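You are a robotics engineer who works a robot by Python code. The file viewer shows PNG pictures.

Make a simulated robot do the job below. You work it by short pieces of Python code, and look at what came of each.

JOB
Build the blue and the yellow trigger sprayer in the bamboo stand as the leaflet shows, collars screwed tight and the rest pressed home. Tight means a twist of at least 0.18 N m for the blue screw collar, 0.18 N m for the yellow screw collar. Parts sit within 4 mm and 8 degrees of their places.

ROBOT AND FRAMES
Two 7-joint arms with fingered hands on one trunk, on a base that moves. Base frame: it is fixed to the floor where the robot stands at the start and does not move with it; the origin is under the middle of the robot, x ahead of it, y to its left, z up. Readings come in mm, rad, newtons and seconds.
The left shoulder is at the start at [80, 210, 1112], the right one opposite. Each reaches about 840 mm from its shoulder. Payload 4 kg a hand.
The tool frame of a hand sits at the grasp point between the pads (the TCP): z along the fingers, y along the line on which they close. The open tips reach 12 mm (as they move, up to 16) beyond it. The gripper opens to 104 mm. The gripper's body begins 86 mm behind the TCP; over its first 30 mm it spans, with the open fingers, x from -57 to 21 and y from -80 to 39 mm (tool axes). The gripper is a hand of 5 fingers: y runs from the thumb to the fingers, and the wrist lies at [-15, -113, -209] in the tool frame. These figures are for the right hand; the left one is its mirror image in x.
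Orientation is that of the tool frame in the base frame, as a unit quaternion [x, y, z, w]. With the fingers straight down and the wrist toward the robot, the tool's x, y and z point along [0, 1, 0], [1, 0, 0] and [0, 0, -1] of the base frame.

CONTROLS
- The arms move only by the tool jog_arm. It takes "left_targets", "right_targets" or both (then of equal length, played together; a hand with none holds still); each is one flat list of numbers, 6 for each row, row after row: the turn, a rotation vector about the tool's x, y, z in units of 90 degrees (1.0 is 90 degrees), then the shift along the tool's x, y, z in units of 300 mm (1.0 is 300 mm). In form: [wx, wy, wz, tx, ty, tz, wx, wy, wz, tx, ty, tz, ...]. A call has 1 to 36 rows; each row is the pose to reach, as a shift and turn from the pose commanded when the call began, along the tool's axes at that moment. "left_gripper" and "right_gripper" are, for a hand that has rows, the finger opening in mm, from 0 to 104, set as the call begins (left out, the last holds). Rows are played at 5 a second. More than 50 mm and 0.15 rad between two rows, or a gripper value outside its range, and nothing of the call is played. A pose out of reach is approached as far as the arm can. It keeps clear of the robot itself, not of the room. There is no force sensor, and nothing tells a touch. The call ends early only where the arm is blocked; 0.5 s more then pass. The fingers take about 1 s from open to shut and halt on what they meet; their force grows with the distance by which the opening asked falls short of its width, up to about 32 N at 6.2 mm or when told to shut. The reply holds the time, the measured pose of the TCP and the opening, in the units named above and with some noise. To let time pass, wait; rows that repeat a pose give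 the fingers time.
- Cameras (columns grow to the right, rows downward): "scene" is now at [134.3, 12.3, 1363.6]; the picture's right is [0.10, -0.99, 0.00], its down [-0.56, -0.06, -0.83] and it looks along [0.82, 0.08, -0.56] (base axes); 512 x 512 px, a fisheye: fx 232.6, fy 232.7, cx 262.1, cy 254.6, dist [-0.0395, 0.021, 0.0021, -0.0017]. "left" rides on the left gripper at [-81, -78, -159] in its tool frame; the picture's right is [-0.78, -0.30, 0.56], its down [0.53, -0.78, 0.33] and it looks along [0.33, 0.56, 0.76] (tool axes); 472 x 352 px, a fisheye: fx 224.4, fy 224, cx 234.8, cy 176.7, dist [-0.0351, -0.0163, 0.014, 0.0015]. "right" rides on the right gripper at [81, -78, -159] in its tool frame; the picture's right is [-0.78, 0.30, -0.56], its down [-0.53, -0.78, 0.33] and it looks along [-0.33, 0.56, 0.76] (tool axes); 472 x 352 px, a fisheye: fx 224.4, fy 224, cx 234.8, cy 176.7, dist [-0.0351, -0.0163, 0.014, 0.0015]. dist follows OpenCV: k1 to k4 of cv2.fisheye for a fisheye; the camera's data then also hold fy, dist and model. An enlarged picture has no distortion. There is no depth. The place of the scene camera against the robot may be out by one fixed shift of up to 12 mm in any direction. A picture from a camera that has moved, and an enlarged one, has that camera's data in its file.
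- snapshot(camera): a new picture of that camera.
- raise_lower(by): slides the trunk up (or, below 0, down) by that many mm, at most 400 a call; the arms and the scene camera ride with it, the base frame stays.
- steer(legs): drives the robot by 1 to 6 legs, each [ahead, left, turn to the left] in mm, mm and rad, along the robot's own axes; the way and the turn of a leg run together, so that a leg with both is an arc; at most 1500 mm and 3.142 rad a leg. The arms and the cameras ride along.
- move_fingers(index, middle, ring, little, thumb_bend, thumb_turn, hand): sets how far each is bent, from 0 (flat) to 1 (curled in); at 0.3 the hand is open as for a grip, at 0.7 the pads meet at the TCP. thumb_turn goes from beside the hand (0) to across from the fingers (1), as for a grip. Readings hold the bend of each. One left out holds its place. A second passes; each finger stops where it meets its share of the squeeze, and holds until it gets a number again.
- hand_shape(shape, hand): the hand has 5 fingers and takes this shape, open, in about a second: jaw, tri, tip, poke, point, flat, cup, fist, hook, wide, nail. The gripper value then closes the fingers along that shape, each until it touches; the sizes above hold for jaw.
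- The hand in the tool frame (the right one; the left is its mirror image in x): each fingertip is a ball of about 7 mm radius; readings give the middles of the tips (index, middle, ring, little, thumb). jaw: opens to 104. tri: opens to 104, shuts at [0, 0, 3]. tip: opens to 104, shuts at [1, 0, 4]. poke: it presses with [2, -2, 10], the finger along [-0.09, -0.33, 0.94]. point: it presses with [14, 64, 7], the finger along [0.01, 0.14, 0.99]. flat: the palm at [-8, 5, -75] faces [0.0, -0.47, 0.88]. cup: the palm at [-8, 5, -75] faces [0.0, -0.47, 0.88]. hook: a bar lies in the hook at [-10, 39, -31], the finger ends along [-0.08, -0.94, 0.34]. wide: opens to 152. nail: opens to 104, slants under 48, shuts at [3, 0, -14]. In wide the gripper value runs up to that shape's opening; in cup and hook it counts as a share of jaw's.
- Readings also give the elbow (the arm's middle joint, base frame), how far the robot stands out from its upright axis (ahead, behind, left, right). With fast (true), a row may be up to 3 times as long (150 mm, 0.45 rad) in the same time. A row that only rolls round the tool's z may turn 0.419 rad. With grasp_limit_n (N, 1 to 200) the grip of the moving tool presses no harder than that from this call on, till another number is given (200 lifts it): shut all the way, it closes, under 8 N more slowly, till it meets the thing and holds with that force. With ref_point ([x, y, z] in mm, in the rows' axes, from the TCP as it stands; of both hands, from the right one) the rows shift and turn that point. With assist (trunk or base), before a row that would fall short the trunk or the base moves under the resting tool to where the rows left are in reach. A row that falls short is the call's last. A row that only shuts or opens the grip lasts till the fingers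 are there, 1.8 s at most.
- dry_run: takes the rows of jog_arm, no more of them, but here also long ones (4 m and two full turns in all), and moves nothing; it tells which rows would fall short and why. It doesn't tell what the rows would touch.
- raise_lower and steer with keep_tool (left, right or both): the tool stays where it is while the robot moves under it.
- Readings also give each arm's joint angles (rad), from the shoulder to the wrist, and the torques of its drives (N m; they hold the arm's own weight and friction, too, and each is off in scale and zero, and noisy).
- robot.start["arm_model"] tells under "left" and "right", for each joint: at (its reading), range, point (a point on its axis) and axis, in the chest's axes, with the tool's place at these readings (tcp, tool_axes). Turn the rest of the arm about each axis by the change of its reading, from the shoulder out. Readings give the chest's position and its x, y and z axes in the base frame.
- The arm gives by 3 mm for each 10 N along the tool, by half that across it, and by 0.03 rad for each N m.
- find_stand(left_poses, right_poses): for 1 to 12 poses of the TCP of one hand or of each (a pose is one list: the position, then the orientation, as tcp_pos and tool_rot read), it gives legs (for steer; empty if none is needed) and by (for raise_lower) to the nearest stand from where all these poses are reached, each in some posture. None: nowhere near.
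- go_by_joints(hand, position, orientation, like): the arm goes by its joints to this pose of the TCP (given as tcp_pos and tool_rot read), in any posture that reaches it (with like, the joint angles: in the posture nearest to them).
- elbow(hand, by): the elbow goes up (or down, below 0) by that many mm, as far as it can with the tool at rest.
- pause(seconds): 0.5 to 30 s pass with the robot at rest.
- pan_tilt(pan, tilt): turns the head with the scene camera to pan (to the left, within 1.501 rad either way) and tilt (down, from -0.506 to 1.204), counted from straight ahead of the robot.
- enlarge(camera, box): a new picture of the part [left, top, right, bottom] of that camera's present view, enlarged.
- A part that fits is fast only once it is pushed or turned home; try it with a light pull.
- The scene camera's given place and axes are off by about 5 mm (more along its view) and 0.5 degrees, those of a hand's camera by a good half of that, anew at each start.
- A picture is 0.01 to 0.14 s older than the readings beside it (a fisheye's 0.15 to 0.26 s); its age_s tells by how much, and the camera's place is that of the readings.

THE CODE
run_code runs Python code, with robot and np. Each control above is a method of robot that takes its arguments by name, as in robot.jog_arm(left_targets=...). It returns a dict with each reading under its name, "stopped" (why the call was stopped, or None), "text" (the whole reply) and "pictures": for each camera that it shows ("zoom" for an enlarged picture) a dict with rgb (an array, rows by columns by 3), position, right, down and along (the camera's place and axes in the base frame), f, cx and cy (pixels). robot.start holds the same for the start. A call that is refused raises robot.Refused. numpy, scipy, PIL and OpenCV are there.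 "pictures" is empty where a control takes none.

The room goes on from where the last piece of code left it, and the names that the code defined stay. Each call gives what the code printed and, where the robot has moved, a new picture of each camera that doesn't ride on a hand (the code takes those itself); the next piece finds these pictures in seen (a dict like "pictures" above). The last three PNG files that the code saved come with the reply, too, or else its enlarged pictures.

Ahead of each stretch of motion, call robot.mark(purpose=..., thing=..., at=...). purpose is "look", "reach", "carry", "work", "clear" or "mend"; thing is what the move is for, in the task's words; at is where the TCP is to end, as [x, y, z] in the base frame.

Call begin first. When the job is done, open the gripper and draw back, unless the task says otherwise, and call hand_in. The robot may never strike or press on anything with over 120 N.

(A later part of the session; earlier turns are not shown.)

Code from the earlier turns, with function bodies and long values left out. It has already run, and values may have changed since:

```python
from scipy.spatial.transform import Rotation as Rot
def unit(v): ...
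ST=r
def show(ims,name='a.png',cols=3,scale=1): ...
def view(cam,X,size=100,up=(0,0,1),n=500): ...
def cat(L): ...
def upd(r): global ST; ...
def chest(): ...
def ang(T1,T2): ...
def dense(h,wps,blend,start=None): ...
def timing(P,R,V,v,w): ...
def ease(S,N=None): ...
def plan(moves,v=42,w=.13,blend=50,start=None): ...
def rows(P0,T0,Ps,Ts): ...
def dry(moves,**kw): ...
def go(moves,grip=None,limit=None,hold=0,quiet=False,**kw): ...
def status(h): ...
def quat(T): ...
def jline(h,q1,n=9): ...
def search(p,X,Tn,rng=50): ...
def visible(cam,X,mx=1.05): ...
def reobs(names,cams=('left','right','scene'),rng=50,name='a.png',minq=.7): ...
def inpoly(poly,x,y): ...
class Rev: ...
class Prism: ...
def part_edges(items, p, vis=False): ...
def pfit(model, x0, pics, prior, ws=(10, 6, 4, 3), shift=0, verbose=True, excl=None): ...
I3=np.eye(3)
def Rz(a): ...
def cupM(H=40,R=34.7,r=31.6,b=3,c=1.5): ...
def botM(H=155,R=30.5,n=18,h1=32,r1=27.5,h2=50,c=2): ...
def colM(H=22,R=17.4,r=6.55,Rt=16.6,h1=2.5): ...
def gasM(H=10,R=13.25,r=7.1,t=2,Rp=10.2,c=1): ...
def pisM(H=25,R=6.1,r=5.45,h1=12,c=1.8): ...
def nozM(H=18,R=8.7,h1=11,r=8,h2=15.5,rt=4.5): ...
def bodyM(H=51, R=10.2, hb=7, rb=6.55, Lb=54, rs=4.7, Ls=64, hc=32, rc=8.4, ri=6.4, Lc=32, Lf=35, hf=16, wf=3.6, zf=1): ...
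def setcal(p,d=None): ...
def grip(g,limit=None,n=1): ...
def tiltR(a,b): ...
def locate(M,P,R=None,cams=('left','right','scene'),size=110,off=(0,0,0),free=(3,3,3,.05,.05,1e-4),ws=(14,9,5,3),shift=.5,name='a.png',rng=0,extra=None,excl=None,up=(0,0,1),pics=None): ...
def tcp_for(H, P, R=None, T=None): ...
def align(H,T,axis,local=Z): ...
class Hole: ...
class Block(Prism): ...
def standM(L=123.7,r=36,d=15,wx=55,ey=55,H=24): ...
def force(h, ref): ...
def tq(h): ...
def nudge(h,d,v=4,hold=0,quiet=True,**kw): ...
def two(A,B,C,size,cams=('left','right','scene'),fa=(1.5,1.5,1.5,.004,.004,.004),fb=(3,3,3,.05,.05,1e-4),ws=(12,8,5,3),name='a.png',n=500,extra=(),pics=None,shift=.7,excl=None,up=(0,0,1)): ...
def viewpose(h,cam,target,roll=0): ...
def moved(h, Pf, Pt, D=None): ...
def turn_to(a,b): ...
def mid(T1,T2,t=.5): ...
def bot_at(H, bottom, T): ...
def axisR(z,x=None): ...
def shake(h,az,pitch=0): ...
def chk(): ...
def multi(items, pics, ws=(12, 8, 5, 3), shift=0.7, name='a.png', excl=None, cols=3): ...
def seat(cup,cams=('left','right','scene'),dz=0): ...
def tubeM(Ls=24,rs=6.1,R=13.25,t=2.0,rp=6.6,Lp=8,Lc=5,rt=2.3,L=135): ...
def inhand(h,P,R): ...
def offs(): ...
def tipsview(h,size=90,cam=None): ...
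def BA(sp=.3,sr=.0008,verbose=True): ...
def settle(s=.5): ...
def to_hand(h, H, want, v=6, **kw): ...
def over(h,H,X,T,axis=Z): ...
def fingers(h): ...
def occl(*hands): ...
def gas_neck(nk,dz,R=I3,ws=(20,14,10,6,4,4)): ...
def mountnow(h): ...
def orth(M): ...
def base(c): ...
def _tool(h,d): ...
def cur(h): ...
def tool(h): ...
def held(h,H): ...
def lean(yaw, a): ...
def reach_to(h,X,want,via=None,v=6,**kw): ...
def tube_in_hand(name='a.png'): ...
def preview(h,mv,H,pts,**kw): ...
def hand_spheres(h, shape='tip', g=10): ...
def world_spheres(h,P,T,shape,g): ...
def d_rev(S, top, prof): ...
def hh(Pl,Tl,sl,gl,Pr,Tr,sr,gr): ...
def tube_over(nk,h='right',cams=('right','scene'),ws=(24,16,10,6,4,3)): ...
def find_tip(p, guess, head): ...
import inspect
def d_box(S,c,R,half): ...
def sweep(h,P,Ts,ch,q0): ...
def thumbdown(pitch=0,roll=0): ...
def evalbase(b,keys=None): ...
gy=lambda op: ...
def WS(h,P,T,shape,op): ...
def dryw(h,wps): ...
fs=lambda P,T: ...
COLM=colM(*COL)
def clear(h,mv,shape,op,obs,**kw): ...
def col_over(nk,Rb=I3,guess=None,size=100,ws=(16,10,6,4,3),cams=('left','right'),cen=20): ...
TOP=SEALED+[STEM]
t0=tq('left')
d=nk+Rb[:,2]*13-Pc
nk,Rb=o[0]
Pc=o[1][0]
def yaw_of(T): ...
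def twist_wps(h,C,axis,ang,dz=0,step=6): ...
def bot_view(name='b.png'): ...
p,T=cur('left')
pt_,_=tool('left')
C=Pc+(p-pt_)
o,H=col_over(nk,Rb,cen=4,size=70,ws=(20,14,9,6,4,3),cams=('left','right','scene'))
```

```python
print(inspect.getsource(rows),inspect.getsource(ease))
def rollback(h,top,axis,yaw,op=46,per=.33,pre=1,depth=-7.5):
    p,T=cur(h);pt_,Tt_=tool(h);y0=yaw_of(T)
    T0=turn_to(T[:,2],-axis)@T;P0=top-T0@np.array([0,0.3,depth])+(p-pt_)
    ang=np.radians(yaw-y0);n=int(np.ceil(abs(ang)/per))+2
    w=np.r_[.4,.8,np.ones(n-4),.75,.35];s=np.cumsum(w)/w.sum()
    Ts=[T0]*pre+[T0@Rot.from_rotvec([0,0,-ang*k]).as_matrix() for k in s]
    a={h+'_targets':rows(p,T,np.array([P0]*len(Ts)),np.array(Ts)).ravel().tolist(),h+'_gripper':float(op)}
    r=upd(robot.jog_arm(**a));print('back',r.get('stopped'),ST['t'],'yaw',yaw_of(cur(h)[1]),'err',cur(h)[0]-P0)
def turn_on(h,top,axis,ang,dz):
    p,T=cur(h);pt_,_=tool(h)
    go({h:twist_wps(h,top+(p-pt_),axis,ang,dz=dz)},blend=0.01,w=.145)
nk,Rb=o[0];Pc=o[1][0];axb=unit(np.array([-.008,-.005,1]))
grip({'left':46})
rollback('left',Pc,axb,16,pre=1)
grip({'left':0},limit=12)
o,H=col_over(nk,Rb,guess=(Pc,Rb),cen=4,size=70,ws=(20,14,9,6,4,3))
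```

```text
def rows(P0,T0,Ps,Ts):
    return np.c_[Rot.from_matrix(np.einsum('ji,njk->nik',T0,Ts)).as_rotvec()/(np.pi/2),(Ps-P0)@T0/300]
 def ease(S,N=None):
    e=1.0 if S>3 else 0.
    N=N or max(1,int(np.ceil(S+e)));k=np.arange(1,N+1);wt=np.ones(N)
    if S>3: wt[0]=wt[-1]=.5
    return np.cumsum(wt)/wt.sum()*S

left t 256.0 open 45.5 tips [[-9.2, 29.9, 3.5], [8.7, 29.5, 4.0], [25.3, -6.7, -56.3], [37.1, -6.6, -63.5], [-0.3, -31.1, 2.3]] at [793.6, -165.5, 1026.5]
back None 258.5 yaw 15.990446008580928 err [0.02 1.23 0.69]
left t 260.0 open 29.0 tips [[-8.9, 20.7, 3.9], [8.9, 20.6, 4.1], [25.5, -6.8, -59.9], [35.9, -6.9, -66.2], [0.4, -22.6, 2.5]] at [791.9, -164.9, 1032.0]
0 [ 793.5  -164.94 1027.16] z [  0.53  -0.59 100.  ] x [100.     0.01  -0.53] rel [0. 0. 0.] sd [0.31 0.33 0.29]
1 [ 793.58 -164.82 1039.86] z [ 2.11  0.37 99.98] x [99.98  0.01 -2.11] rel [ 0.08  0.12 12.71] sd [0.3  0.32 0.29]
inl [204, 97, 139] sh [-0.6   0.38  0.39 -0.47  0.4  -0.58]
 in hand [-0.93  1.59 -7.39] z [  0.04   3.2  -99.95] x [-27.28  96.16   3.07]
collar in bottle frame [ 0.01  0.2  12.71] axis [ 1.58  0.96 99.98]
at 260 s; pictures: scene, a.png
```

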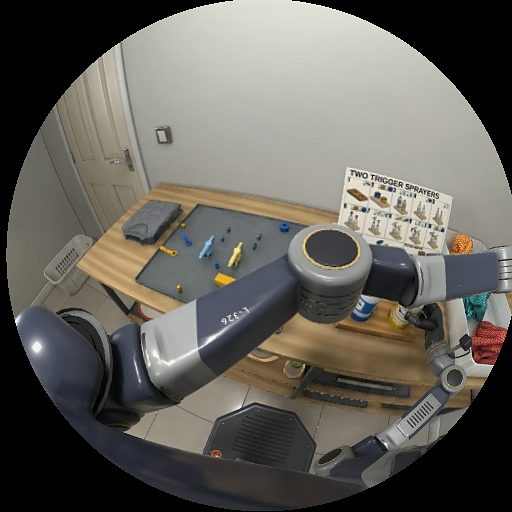

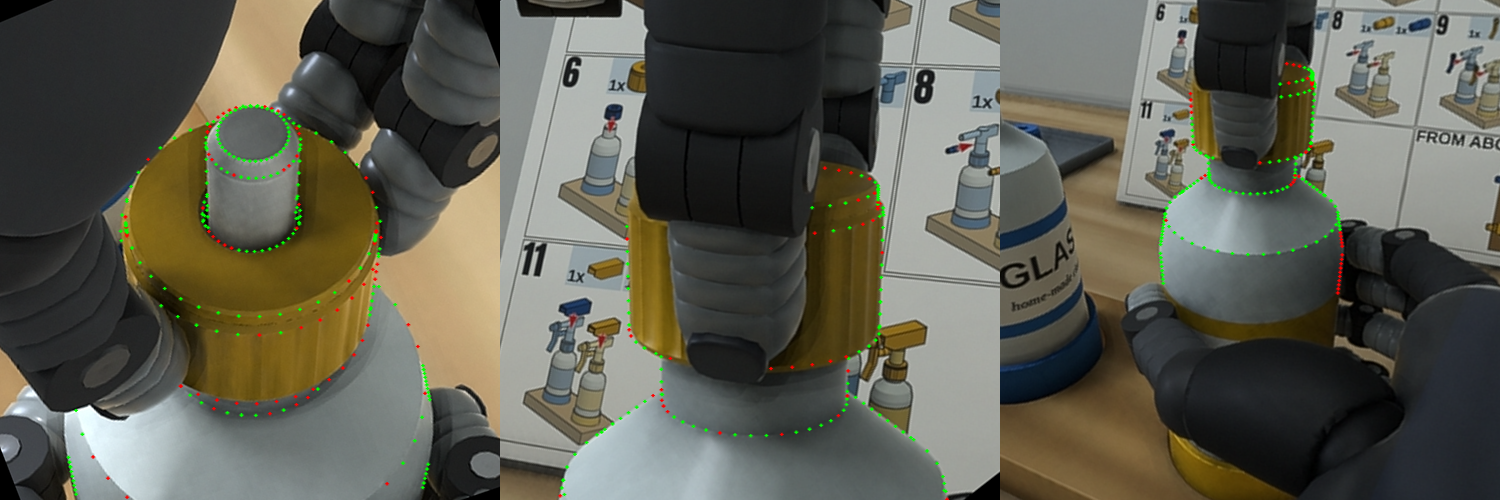

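```python
LOG=[]
def meas():
    global nk,Rb,Pc,o,H
    o,H=col_over(nk,Rb,guess=(Pc-[0,0,1.2],Rb),cen=4,size=70,ws=(16,10,6,4,3),cams=('left','right','scene'))
    nk,Rb=o[0];Pc=o[1][0];LOG.append(((Rb.T@(Pc-nk))[2],tq('left')[4:],tq('right')[4:]));print('H',LOG[-1])
nk,Rb=o[0];Pc=o[1][0]
turn_on('left',Pc,axb,-130,-2.2);settle();meas()
rollback('left',Pc,axb,16,pre=2);grip({'left':0},limit=12)
turn_on('left',Pc,axb,-130,-2.2);settle();meas()
```

```text
left t 264.0 rows 17 at [ 795.46 -163.29 1032.07] err [0.32 0.42 1.78] rot [-4.3   3.06 -0.81] open 26.3
0 [ 793.78 -164.74 1027.06] z [  0.8   -0.41 100.  ] x [100.     0.01  -0.8 ] rel [0. 0. 0.] sd [0.22 0.27 0.25]
1 [ 793.98 -164.67 1039.1 ] z [  0.44  -0.47 100.  ] x [100.     0.01  -0.44] rel [ 0.2   0.07 12.04] sd [0.22 0.27 0.25]
inl [201, 152, 206, 195] sh [-1.07  1.02  0.82 -0.48 -0.37  1.29  0.77 -0.69]
 in hand [-0.84  2.14 -6.98] z [   0.87    0.24 -100.  ] x [ 91.25 -40.89   0.7 ]
collar in bottle frame [ 0.11  0.12 12.04] axis [ -0.37  -0.06 100.  ]
H (np.float64(12.04178448869599), array([ 0.07,  0.58, -0.07]), array([1.01, 0.08, 0.05]))
back None 267.2 yaw 16.4597406586295 err [-0.71 -0.39 -1.91]
left t 268.5 open 28.7 tips [[-8.6, 19.2, 3.9], [9.4, 18.2, 4.0], [25.8, -6.2, -57.6], [35.6, -8.0, -64.2], [0.0, -24.8, 3.7]] at [795.0, -165.4, 1029.6]
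left t 272.3 rows 17 at [ 794.18 -165.84 1029.04] err [ 0.05 -1.66  2.76] rot [ -7.96   8.49 -10.11] open 26.4
0 [ 795.14 -165.47 1027.25] z [ 2.26 -1.44 99.96] x [99.97  0.02 -2.26] rel [0. 0. 0.] sd [0.24 0.28 0.25]
1 [ 795.38 -165.3  1037.87] z [ 1.38 -0.91 99.99] x [99.99  0.01 -1.38] rel [ 0.24  0.17 10.63] sd [0.24 0.28 0.26]
inl [189, 135, 162, 203] sh [-0.22  0.62  0.85 -0.41 -0.46  0.93  0.85 -0.45]
 in hand [ 0.93 -0.75 -8.86] z [  1.73   1.45 -99.97] x [ 91.13 -41.17   0.98]
collar in bottle frame [ 0.    0.33 10.63] axis [-0.89  0.54 99.99]
H (np.float64(10.62524033216794), array([-0.11,  0.66, -0.15]), array([ 1.12, -0.03,  0.03]))
at 273 s; pictures: scene, a.png
```

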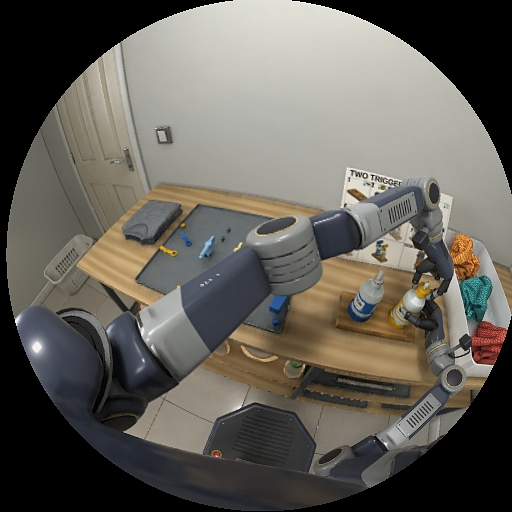

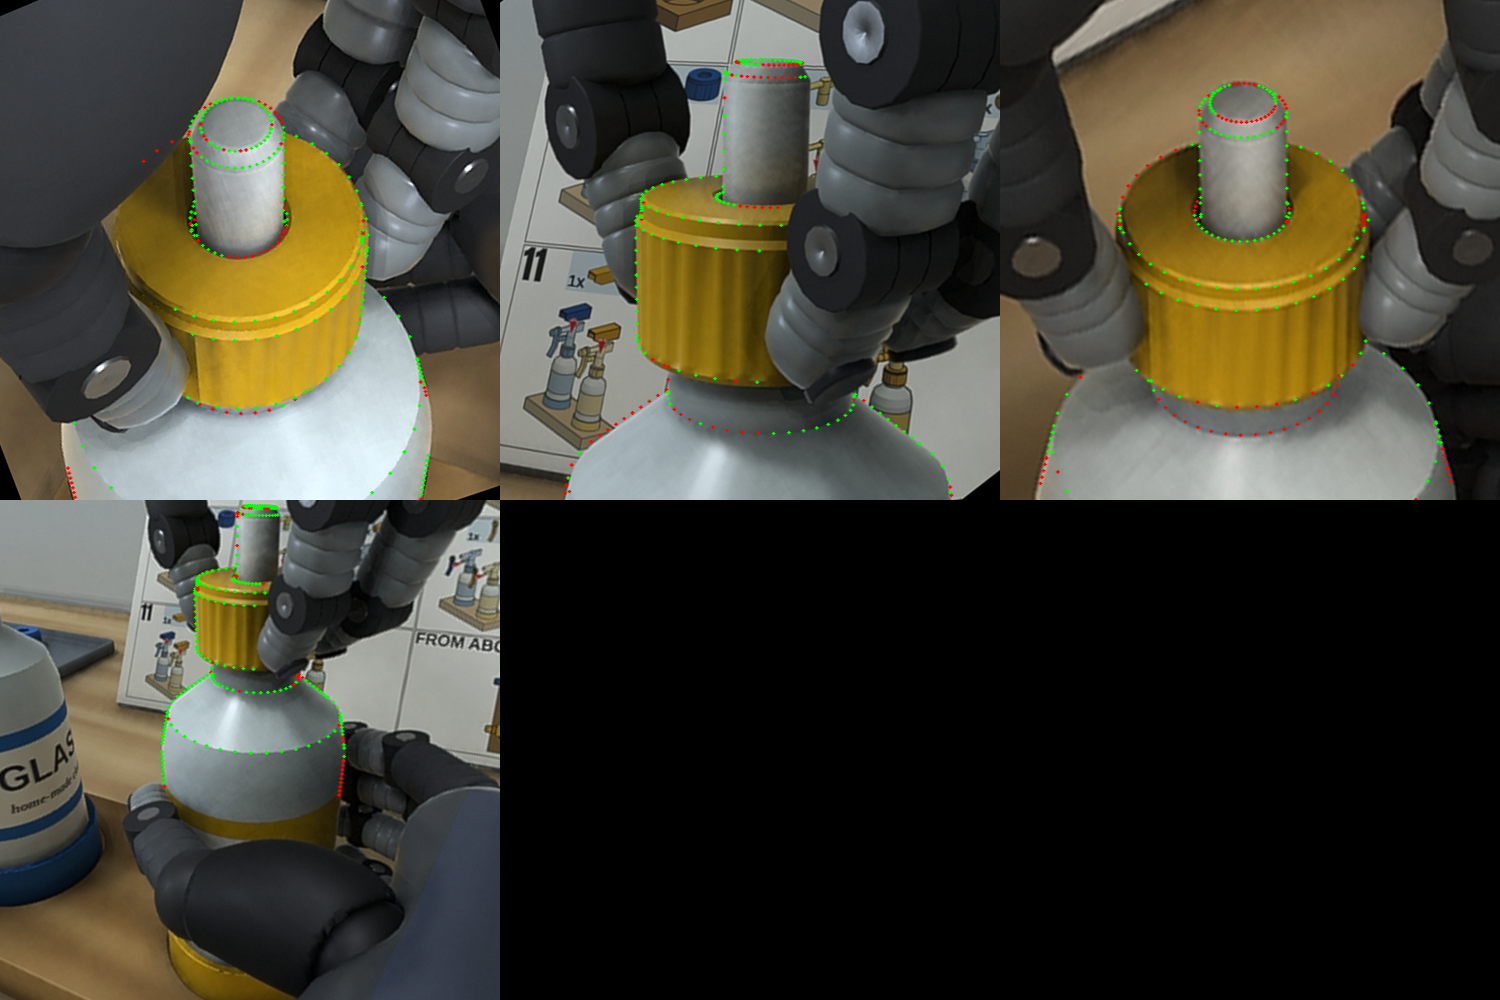

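```python
LAB=[view('scene',np.r_[nk[:2],945],110)['rgb']]
rollback('left',Pc,axb,16,pre=2);grip({'left':0},limit=12)
turn_on('left',Pc,axb,-130,-1.6);settle();meas()
LAB.append(view('scene',np.r_[nk[:2],945],110)['rgb']);show(LAB[-2:],'b.png',2)
```

```text
back None 275.6 yaw 16.4366293525433 err [ 0.18  0.63 -1.63]
left t 277.1 open 28.6 tips [[-9.0, 15.3, 3.7], [9.3, 15.6, 3.5], [24.7, -6.4, -56.1], [37.5, -8.3, -61.8], [0.0, -30.3, 2.6]] at [796.7, -163.0, 1029.6]
left t 280.9 rows 17 at [ 793.95 -167.71 1027.61] err [-1.65 -1.51 -0.06] rot [-6.53  1.26 -2.48] open 26.0
0 [ 795.55 -163.65 1027.1 ] z [ 2.67  0.5  99.96] x [99.96  0.02 -2.67] rel [0. 0. 0.] sd [0.23 0.28 0.26]
1 [ 795.88 -163.3  1036.77] z [ 1.67  0.99 99.98] x [99.99  0.02 -1.67] rel [0.34 0.35 9.67] sd [0.23 0.28 0.27]
inl [177, 147, 160, 228] sh [-0.05  0.47  0.3  -0.5  -0.78  0.85  0.3  -0.59]
 in hand [ 0.16 -4.49 -9.08] z [  2.39  -1.11 -99.97] x [ 91.47 -40.34   2.64]
collar in bottle frame [0.08 0.3  9.67] axis [-1.    0.5  99.99]
H (np.float64(9.672572032700709), array([-0.33,  0.41, -0.16]), array([0.83, 0.29, 0.04]))
at 281 s; pictures: scene, a.png, b.png
```

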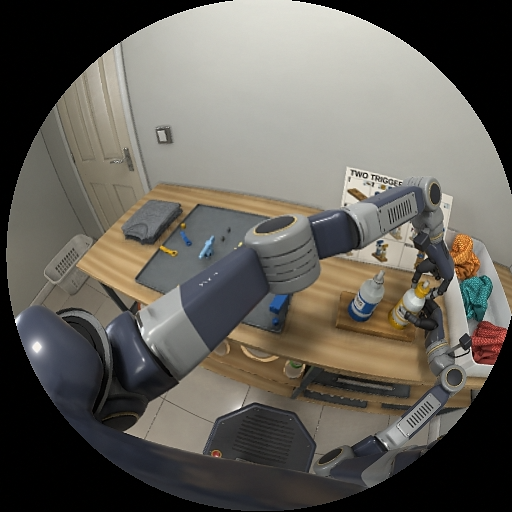

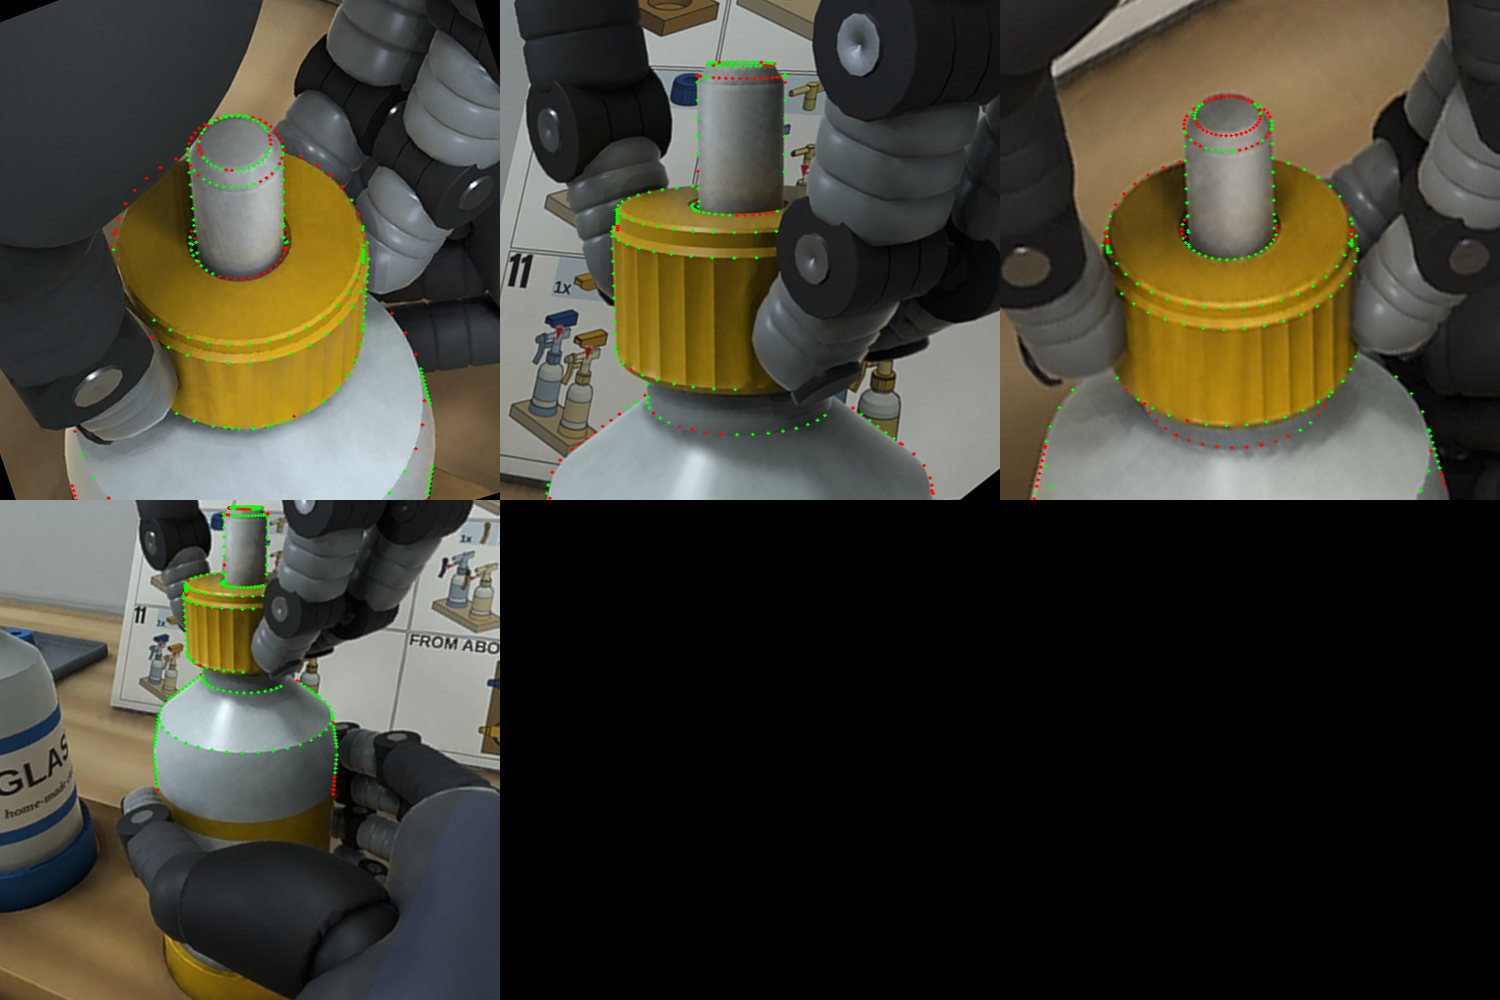

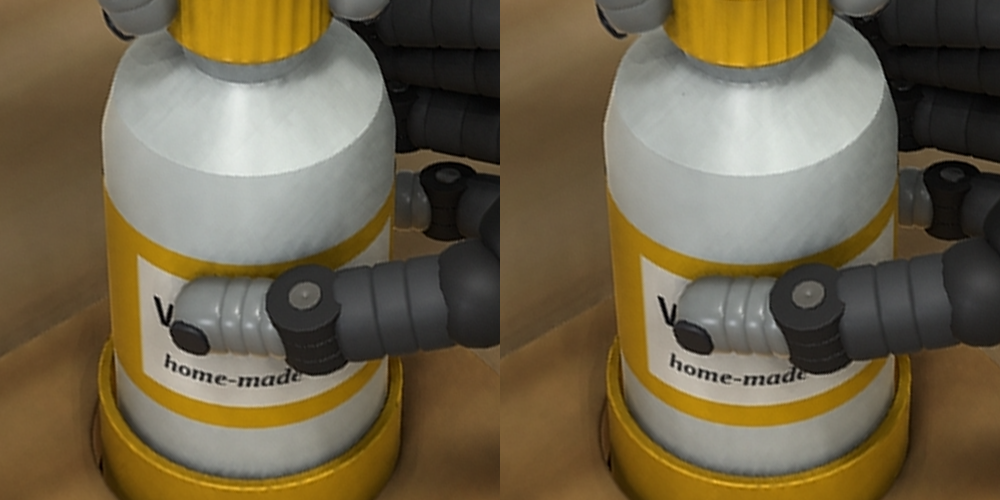

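```python
def regrip(lim=12,yaw=16,cams=('left','right')):
    global nk,Rb,Pc,o,H
    rollback('left',np.r_[REST[:2],Pc[2]],axb,yaw,pre=2,op=48)
    o,H=col_over(np.r_[REST[:2],nk[2]],I3,guess=(np.r_[REST[:2],Pc[2]],I3),cen=4,size=70,ws=(20,14,9,6,4,3),cams=cams)
    nk,Rb=o[0];Pc=o[1][0];REST[:2]=Pc[:2]
    d=np.clip(H[0]-np.array([0,0.3,-7.5]),-4,4)
    r=upd(robot.jog_arm(left_targets=[0,0,0]+list(d/300),left_gripper=0.,grasp_limit_n=lim));print('grip',r['left_opening'],r['left_fingertips'])
REST=np.array([792.8,-164.5,0])
regrip()
turn_on('left',Pc,axb,-130,-1.4);settle();meas()
LAB.append(view('scene',np.r_[nk[:2],945],110)['rgb']);show(LAB[-2:],'b.png',2)
```

```text
back None 284.1 yaw 16.096596667248054 err [ 1.63  2.85 -0.48]
0 [ 792.78 -164.94 1026.89] z [  0.24  -0.6  100.  ] x [100.     0.    -0.24] rel [0. 0. 0.] sd [0.31 0.33 0.3 ]
1 [ 792.64 -164.81 1036.89] z [-1.2   0.33 99.99] x [99.99  0.    1.2 ] rel [-0.14  0.13 10.01] sd [0.3  0.31 0.3 ]
inl [196, 86, 128] sh [-0.55  0.08  0.5  -0.37  0.44 -0.42]
 in hand [-2.71 -2.77 -8.16] z [  1.61  -0.04 -99.99] x [-27.72  96.08  -0.49]
collar in bottle frame [-0.16  0.19 10.01] axis [-1.44  0.93 99.99]
grip 31.9 [[-9.2, 21.2, 4.6], [8.8, 23.2, 4.1], [24.9, -6.6, -55.9], [36.6, -8.2, -61.9], [-0.4, -24.4, 3.0]]
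left t 288.7 rows 17 at [ 790.42 -163.32 1027.65] err [-0.12  0.25 -0.91] rot [-7.78  0.62  1.15] open 28.7
0 [ 791.97 -163.09 1027.83] z [ -0.32   0.15 100.  ] x [100.    -0.     0.32] rel [0. 0. 0.] sd [0.24 0.31 0.28]
1 [ 791.79 -162.81 1036.49] z [-0.61  1.29 99.99] x [100.     0.     0.61] rel [-0.18  0.28  8.66] sd [0.24 0.3  0.29]
inl [93, 145, 151, 193] sh [ 0.15 -0.18  0.06 -0.64  0.17  1.23  0.01 -0.75]
 in hand [ 2.35 -0.06 -9.33] z [  0.63  -1.16 -99.99] x [ 91.46 -40.43   1.05]
collar in bottle frame [-0.16  0.27  8.66] axis [-0.29  1.14 99.99]
H (np.float64(8.664070658636819), array([0.33, 0.08, 0.1 ]), array([0.97, 0.87, 0.19]))
at 289 s; pictures: scene, a.png, b.png
```

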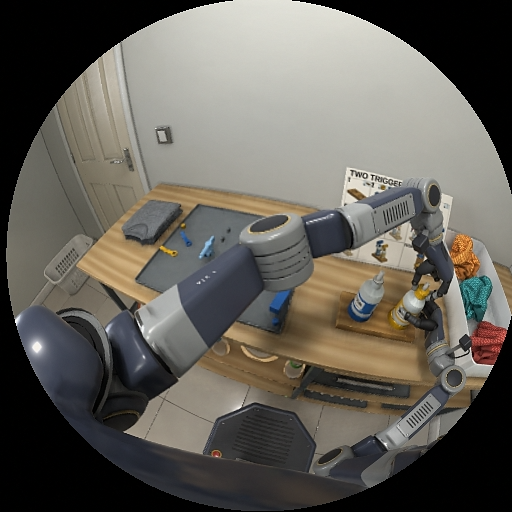

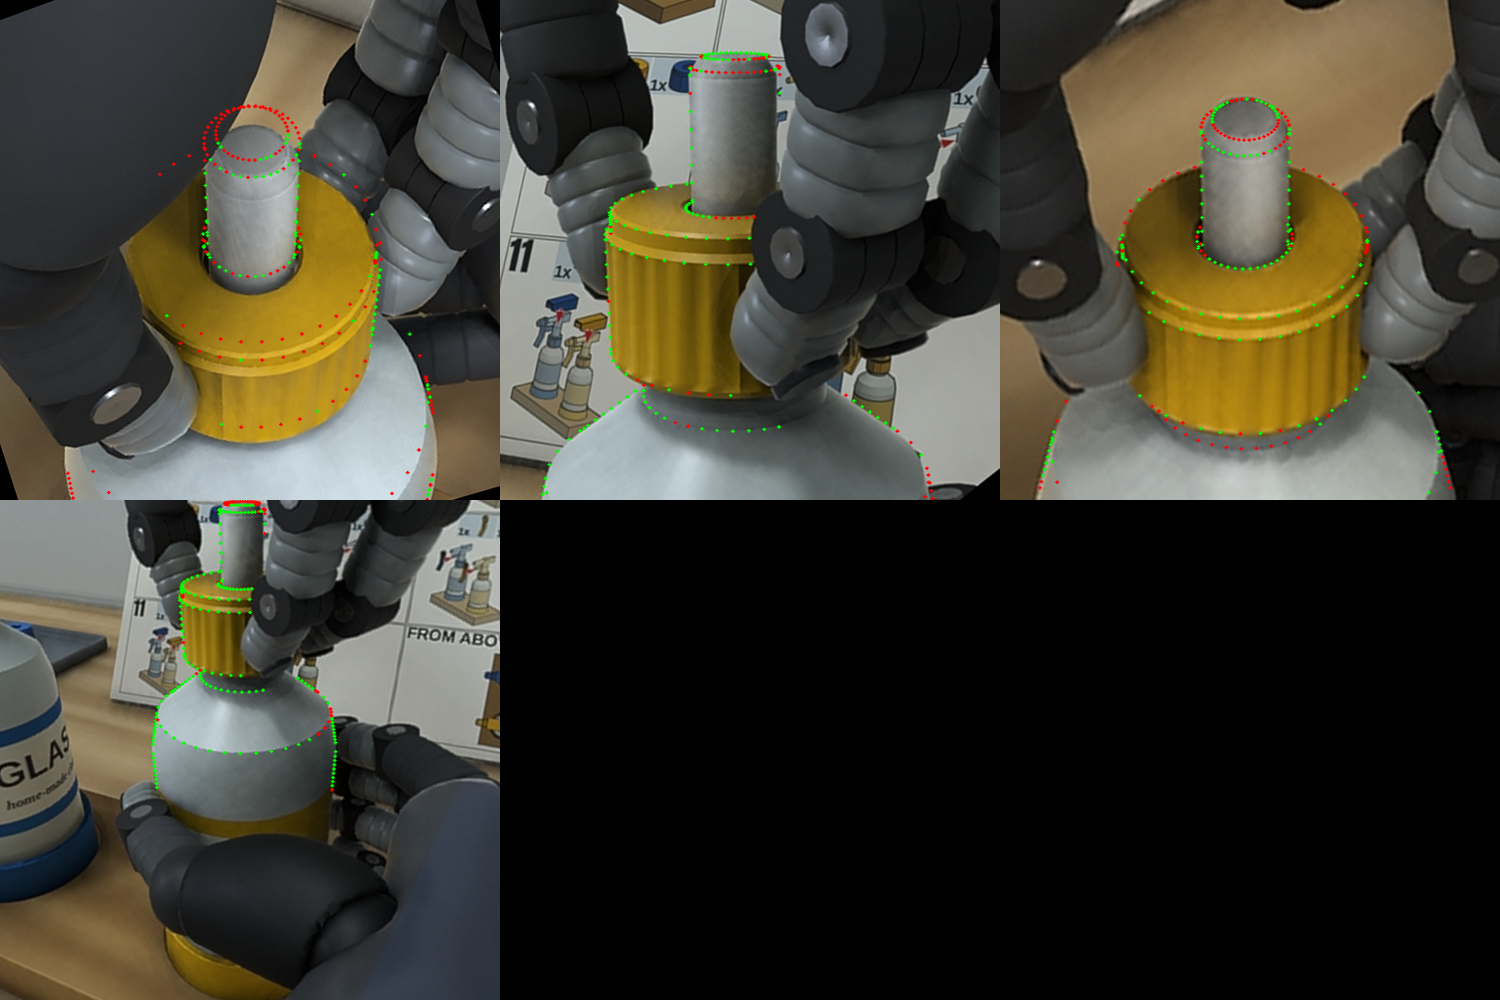

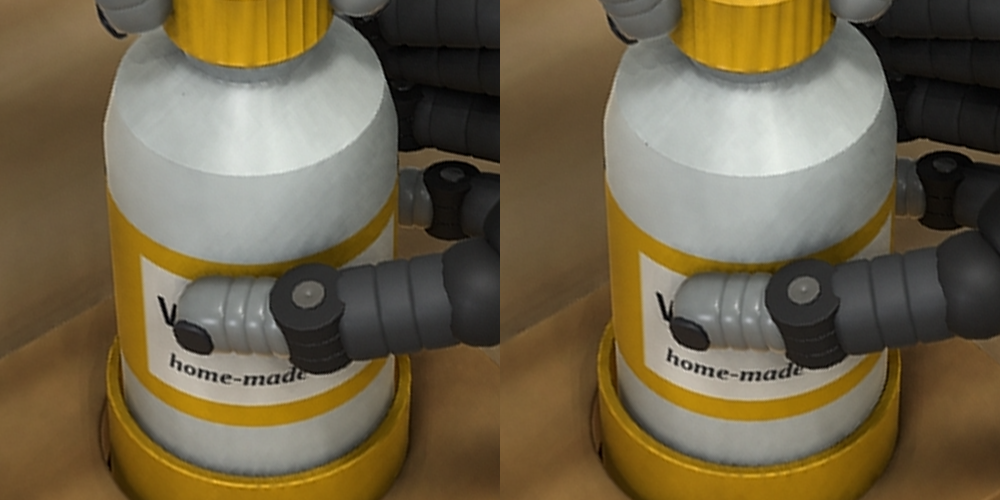

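```python
regrip(16)
turn_on('left',Pc,axb,-130,-1.4);settle();meas()
LAB.append(view('scene',np.r_[nk[:2],945],110)['rgb']);show(LAB[-2:],'b.png',2)
```

```text
back None 291.7 yaw 16.362612846529935 err [-0.72  0.4   1.2 ]
0 [ 792.42 -166.17 1026.7 ] z [ 0.32 -1.38 99.99] x [100.     0.    -0.32] rel [0. 0. 0.] sd [0.34 0.34 0.3 ]
1 [ 792.35 -166.04 1035.43] z [-1.01 -0.72 99.99] x [99.99 -0.    1.01] rel [-0.07  0.13  8.73] sd [0.32 0.31 0.3 ]
inl [201, 81, 141] sh [-0.66  0.25  0.52 -0.04  0.47 -0.25]
 in hand [-1.91 -0.28 -5.25] z [   0.2    -0.54 -100.  ] x [-28.17  95.95  -0.58]
collar in bottle frame [-0.09  0.25  8.72] axis [-1.33  0.66 99.99]
grip 36.1 [[-9.0, 24.1, 4.0], [9.3, 23.7, 4.2], [24.5, -7.3, -56.0], [35.6, -8.8, -60.7], [-0.4, -26.0, 3.3]]
left t 296.3 rows 17 at [ 794.57 -165.97 1026.58] err [ 2.12 -0.97  0.92] rot [-11.47   1.73  -0.14] open 28.2
0 [ 794.07 -165.54 1028.22] z [ -0.29   0.05 100.  ] x [100.    -0.     0.29] rel [0. 0. 0.] sd [0.26 0.28 0.26]
1 [ 795.16 -166.41 1033.46] z [ 1.67 -1.64 99.97] x [99.99  0.02 -1.67] rel [ 1.08 -0.87  5.24] sd [0.26 0.28 0.26]
inl [154, 109, 157, 111] sh [-0.51 -0.62 -0.28 -0.13 -0.11  0.16 -0.25 -0.28]
 in hand [ 0.98  0.26 -6.9 ] z [  3.66   0.99 -99.93] x [ 91.37 -40.54   2.94]
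collar in bottle frame [ 1.1  -0.87  5.23] axis [ 1.96 -1.69 99.97]
H (np.float64(5.2341237630760755), array([ 0.16,  0.77, -0.13]), array([ 1.11, -0.1 , -0.05]))
at 297 s; pictures: scene, a.png, b.png
```

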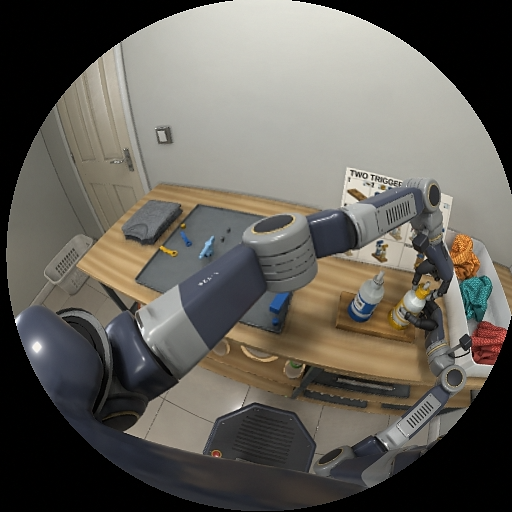

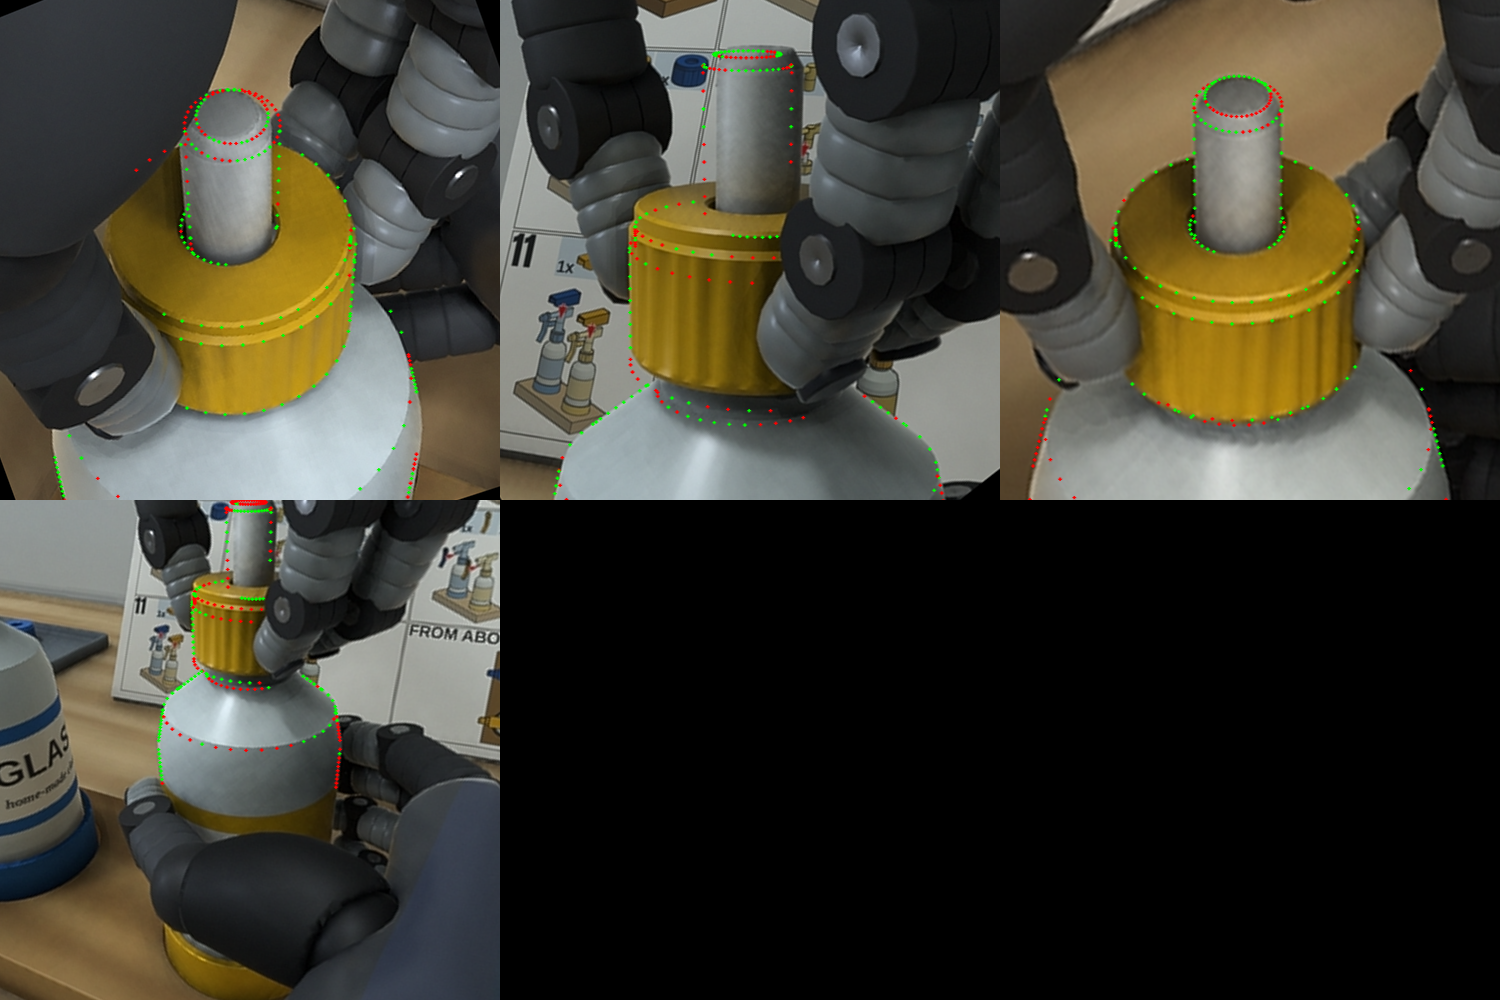

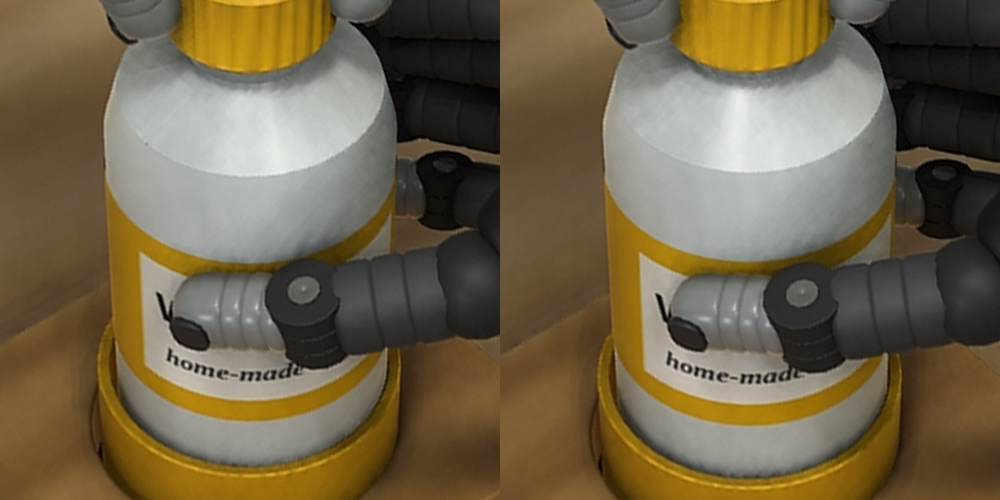

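```python
def coax(nk0,h0,cams=('left','right','scene'),ws=(24,16,10,6,4,3),shift=1.2,M=None,R0=I3,name='a.png'):
    pics=[view(c,nk0+[0,0,2],70) for c in cams]+[view('right',nk0+[0,0,-45],170)]
    def m(x):
        R=R0@Rot.from_rotvec([x[3],x[4],0]).as_matrix();return [(TOP,x[:3],R),(COLM,x[:3]+R[:,2]*x[5],R)]
    x=pfit(m,np.r_[nk0,0,0,h0],pics,(2,2,1,.02,.02,.8),ws,shift,False,occl('left','right'));q=m(x)
    print('neck',x[:3],'axis',q[0][2][:,2]*100,'collar h %.2f'%x[5],'sd %.2f'%pfit.sd[5],'inl',pfit.n)
    if name: show(pfit.ims,name,len(pics))
    return x[:3],q[0][2],q[1][1],x[5]
nk,Rb,Pc,hc=coax(np.array([794.,-166,1027]),7.6)
```

```text
neck [ 793.83 -166.76 1027.45] axis [ 1.61 -0.92 99.98] collar h 7.65 sd 0.05 inl [149, 140, 187, 182]
at 297 s; pictures: a.png
```

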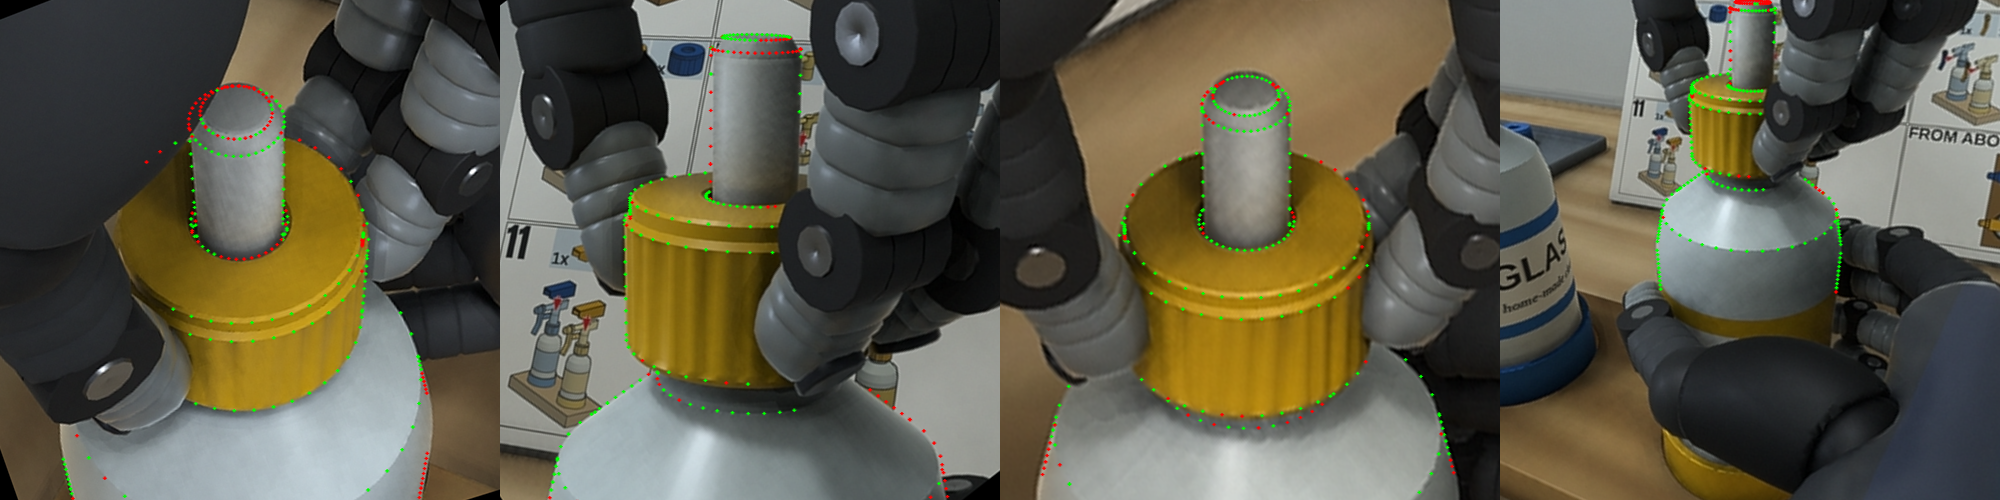

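```python
regrip(16)
def seg(ang,dz,cams=('left','right','scene')):
    p,T=cur('left');pt_,_=tool('left')
    go({'left':twist_wps('left',Pc+(p-pt_),axb,ang,dz=dz)},blend=0.01,w=.12,quiet=True)
    print('yaw %.1f'%yaw_of(cur('left')[1]),'tqL',tq('left')[4:],'tqR',tq('right')[4:],'tips',np.array(ST['left_fingertips'])[[0,1,4]].round(1).tolist())
    return tq('left')[6]
for a in(-60,-25,-25,-20):
    t7=seg(a,a/120)
    if abs(t7)>.36: break
settle();print(tq('left'))
nk,Rb,Pc,hc=coax(nk,6.9)
LAB.append(view('scene',np.r_[nk[:2],945],110)['rgb']);show(LAB[-2:],'b.png',2)
```

```text
back None 299.3 yaw 15.884577287972034 err [-1.19  0.7   0.37]
0 [ 792.34 -165.5  1026.64] z [ -0.31  -0.5  100.  ] x [100.    -0.     0.31] rel [0. 0. 0.] sd [0.35 0.34 0.31]
1 [ 792.03 -165.46 1034.52] z [-1.09 -0.06 99.99] x [99.99 -0.    1.09] rel [-0.31  0.04  7.88] sd [0.33 0.31 0.3 ]
inl [204, 69, 117] sh [-0.69  0.87  0.16 -0.37  0.1  -0.59]
 in hand [-0.55  0.67 -6.55] z [  1.01   0.87 -99.99] x [-27.37  96.18   0.56]
collar in bottle frame [-0.28  0.08  7.88] axis [ -0.78   0.44 100.  ]
grip 37.0 [[-9.0, 24.4, 3.7], [9.0, 23.6, 4.2], [25.2, -6.9, -55.8], [37.1, -8.0, -62.2], [-0.7, -26.0, 3.1]]
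yaw -44.1 tqL [-0.7   0.3   0.01] tqR [1.12 0.41 0.12] tips [[-8.9, 19.7, 3.7], [10.2, 19.9, 3.0], [0.2, -21.9, 2.8]]
yaw -68.9 tqL [-0.45  0.71  0.03] tqR [1.15 0.21 0.06] tips [[-8.9, 19.7, 3.7], [10.4, 19.2, 3.5], [0.2, -21.9, 2.8]]
yaw -94.4 tqL [-0.1   0.49 -0.11] tqR [1.35 0.5  0.12] tips [[-8.9, 19.7, 3.7], [9.2, 20.2, 3.8], [0.2, -21.9, 2.8]]
yaw -113.7 tqL [ 0.16  0.22 -0.15] tqR [1.05 0.43 0.08] tips [[-8.9, 19.7, 3.7], [9.3, 18.3, 4.0], [-2.9, -22.1, 2.9]]
[ 1.43 19.99  1.29  2.35  0.21  0.27 -0.11]
Traceback (most recent call last):
  File "code24", line 41, in part_edges
    X,T=cat([e for c in comps for e in c.edges(R.T@(p['position']-P))]);Xs.append(X@R.T+P);Ts.append(T@R.T)
                                       ~~~~~~~^^^^^^^^^^^^^^^^^^^^^^^
  File "code24", line 19, in edges
    u=c*e1+sg*np.sqrt(1-c*c)*e2;L.append(seg(s.o+s.a*h+r*u,s.o+s.a*h2+r2*u,10))
                                         ~~~^^^^^^^^^^^^^^^^^^^^^^^^^^^^^^^^^^
  File "code148", line 4, in seg
    go({'left':twist_wps('left',Pc+(p-pt_),axb,ang,dz=dz)},blend=0.01,w=.12,quiet=True)
               ~~~~~~~~~^^^^^^^^^^^^^^^^^^^^^^^^^^^^^^^^^
  File "code141", line 4, in twist_wps
    p,T=cur(h);n=max(1,int(abs(ang)/step));w=[]
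                       ~~~^^^^^^^^^^^^^^^
TypeError: only length-1 arrays can be converted to Python scalars
at 307 s; pictures: scene, a.png
```

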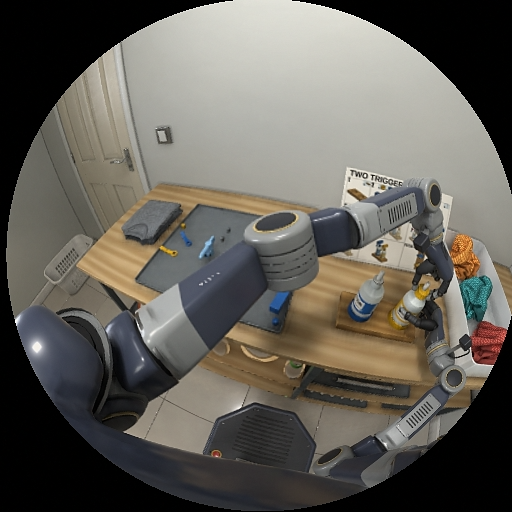

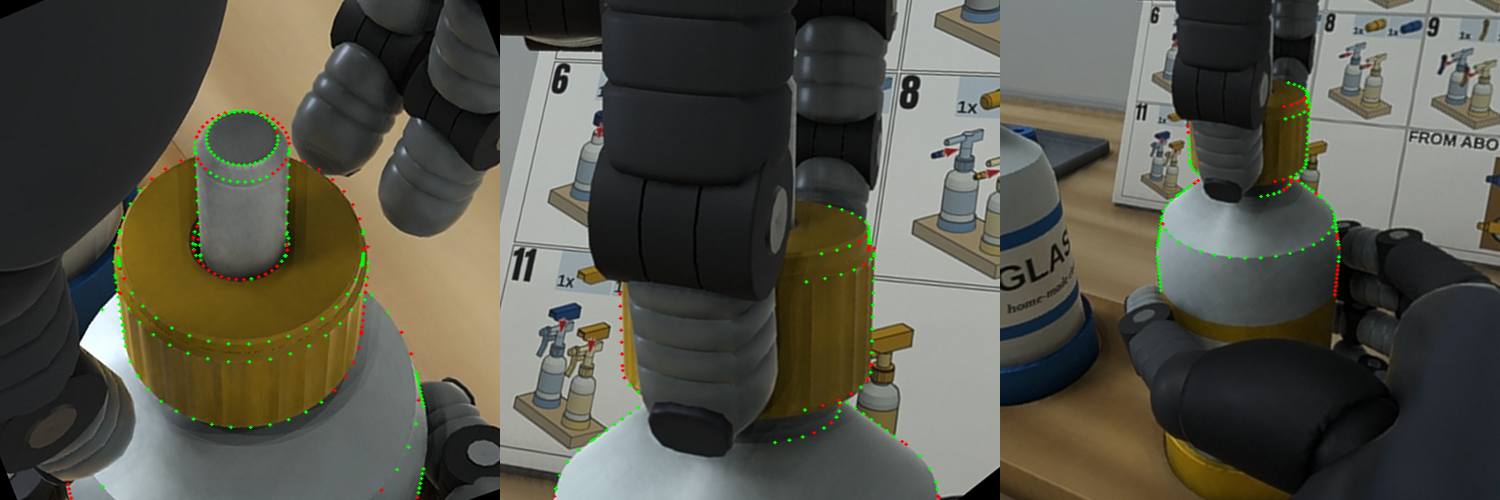

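```python
tw_seg=seg
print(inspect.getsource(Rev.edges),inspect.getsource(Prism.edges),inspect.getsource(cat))
def seg(a,b,n=10):
    a=np.array(a,float);b=np.array(b,float);t=(np.arange(n)+.5)/n;return a+t[:,None]*(b-a),np.tile((b-a)/max(np.linalg.norm(b-a),1e-9),(n,1))
nk,Rb,Pc,hc=coax(nk,6.9)
LAB.append(view('scene',np.r_[nk[:2],945],110)['rgb']);show(LAB[-2:],'b.png',2)
```

```text
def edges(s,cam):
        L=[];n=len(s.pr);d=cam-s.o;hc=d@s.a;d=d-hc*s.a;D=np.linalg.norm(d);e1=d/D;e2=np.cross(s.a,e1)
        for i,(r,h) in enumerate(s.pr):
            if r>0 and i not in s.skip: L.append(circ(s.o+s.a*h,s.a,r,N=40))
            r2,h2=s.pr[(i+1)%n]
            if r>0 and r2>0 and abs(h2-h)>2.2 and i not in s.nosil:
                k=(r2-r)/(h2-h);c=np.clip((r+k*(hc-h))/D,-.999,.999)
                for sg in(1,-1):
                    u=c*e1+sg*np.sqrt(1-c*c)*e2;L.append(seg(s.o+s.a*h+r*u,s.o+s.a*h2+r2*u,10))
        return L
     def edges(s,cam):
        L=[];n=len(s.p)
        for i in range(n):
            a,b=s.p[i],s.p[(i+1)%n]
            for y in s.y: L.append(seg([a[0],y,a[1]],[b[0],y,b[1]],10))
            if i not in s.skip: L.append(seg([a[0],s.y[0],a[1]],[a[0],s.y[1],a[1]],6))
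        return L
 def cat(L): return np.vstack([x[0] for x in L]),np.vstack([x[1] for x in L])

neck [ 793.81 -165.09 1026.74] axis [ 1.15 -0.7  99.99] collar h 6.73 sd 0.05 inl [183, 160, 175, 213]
at 307 s; pictures: a.png, b.png
```

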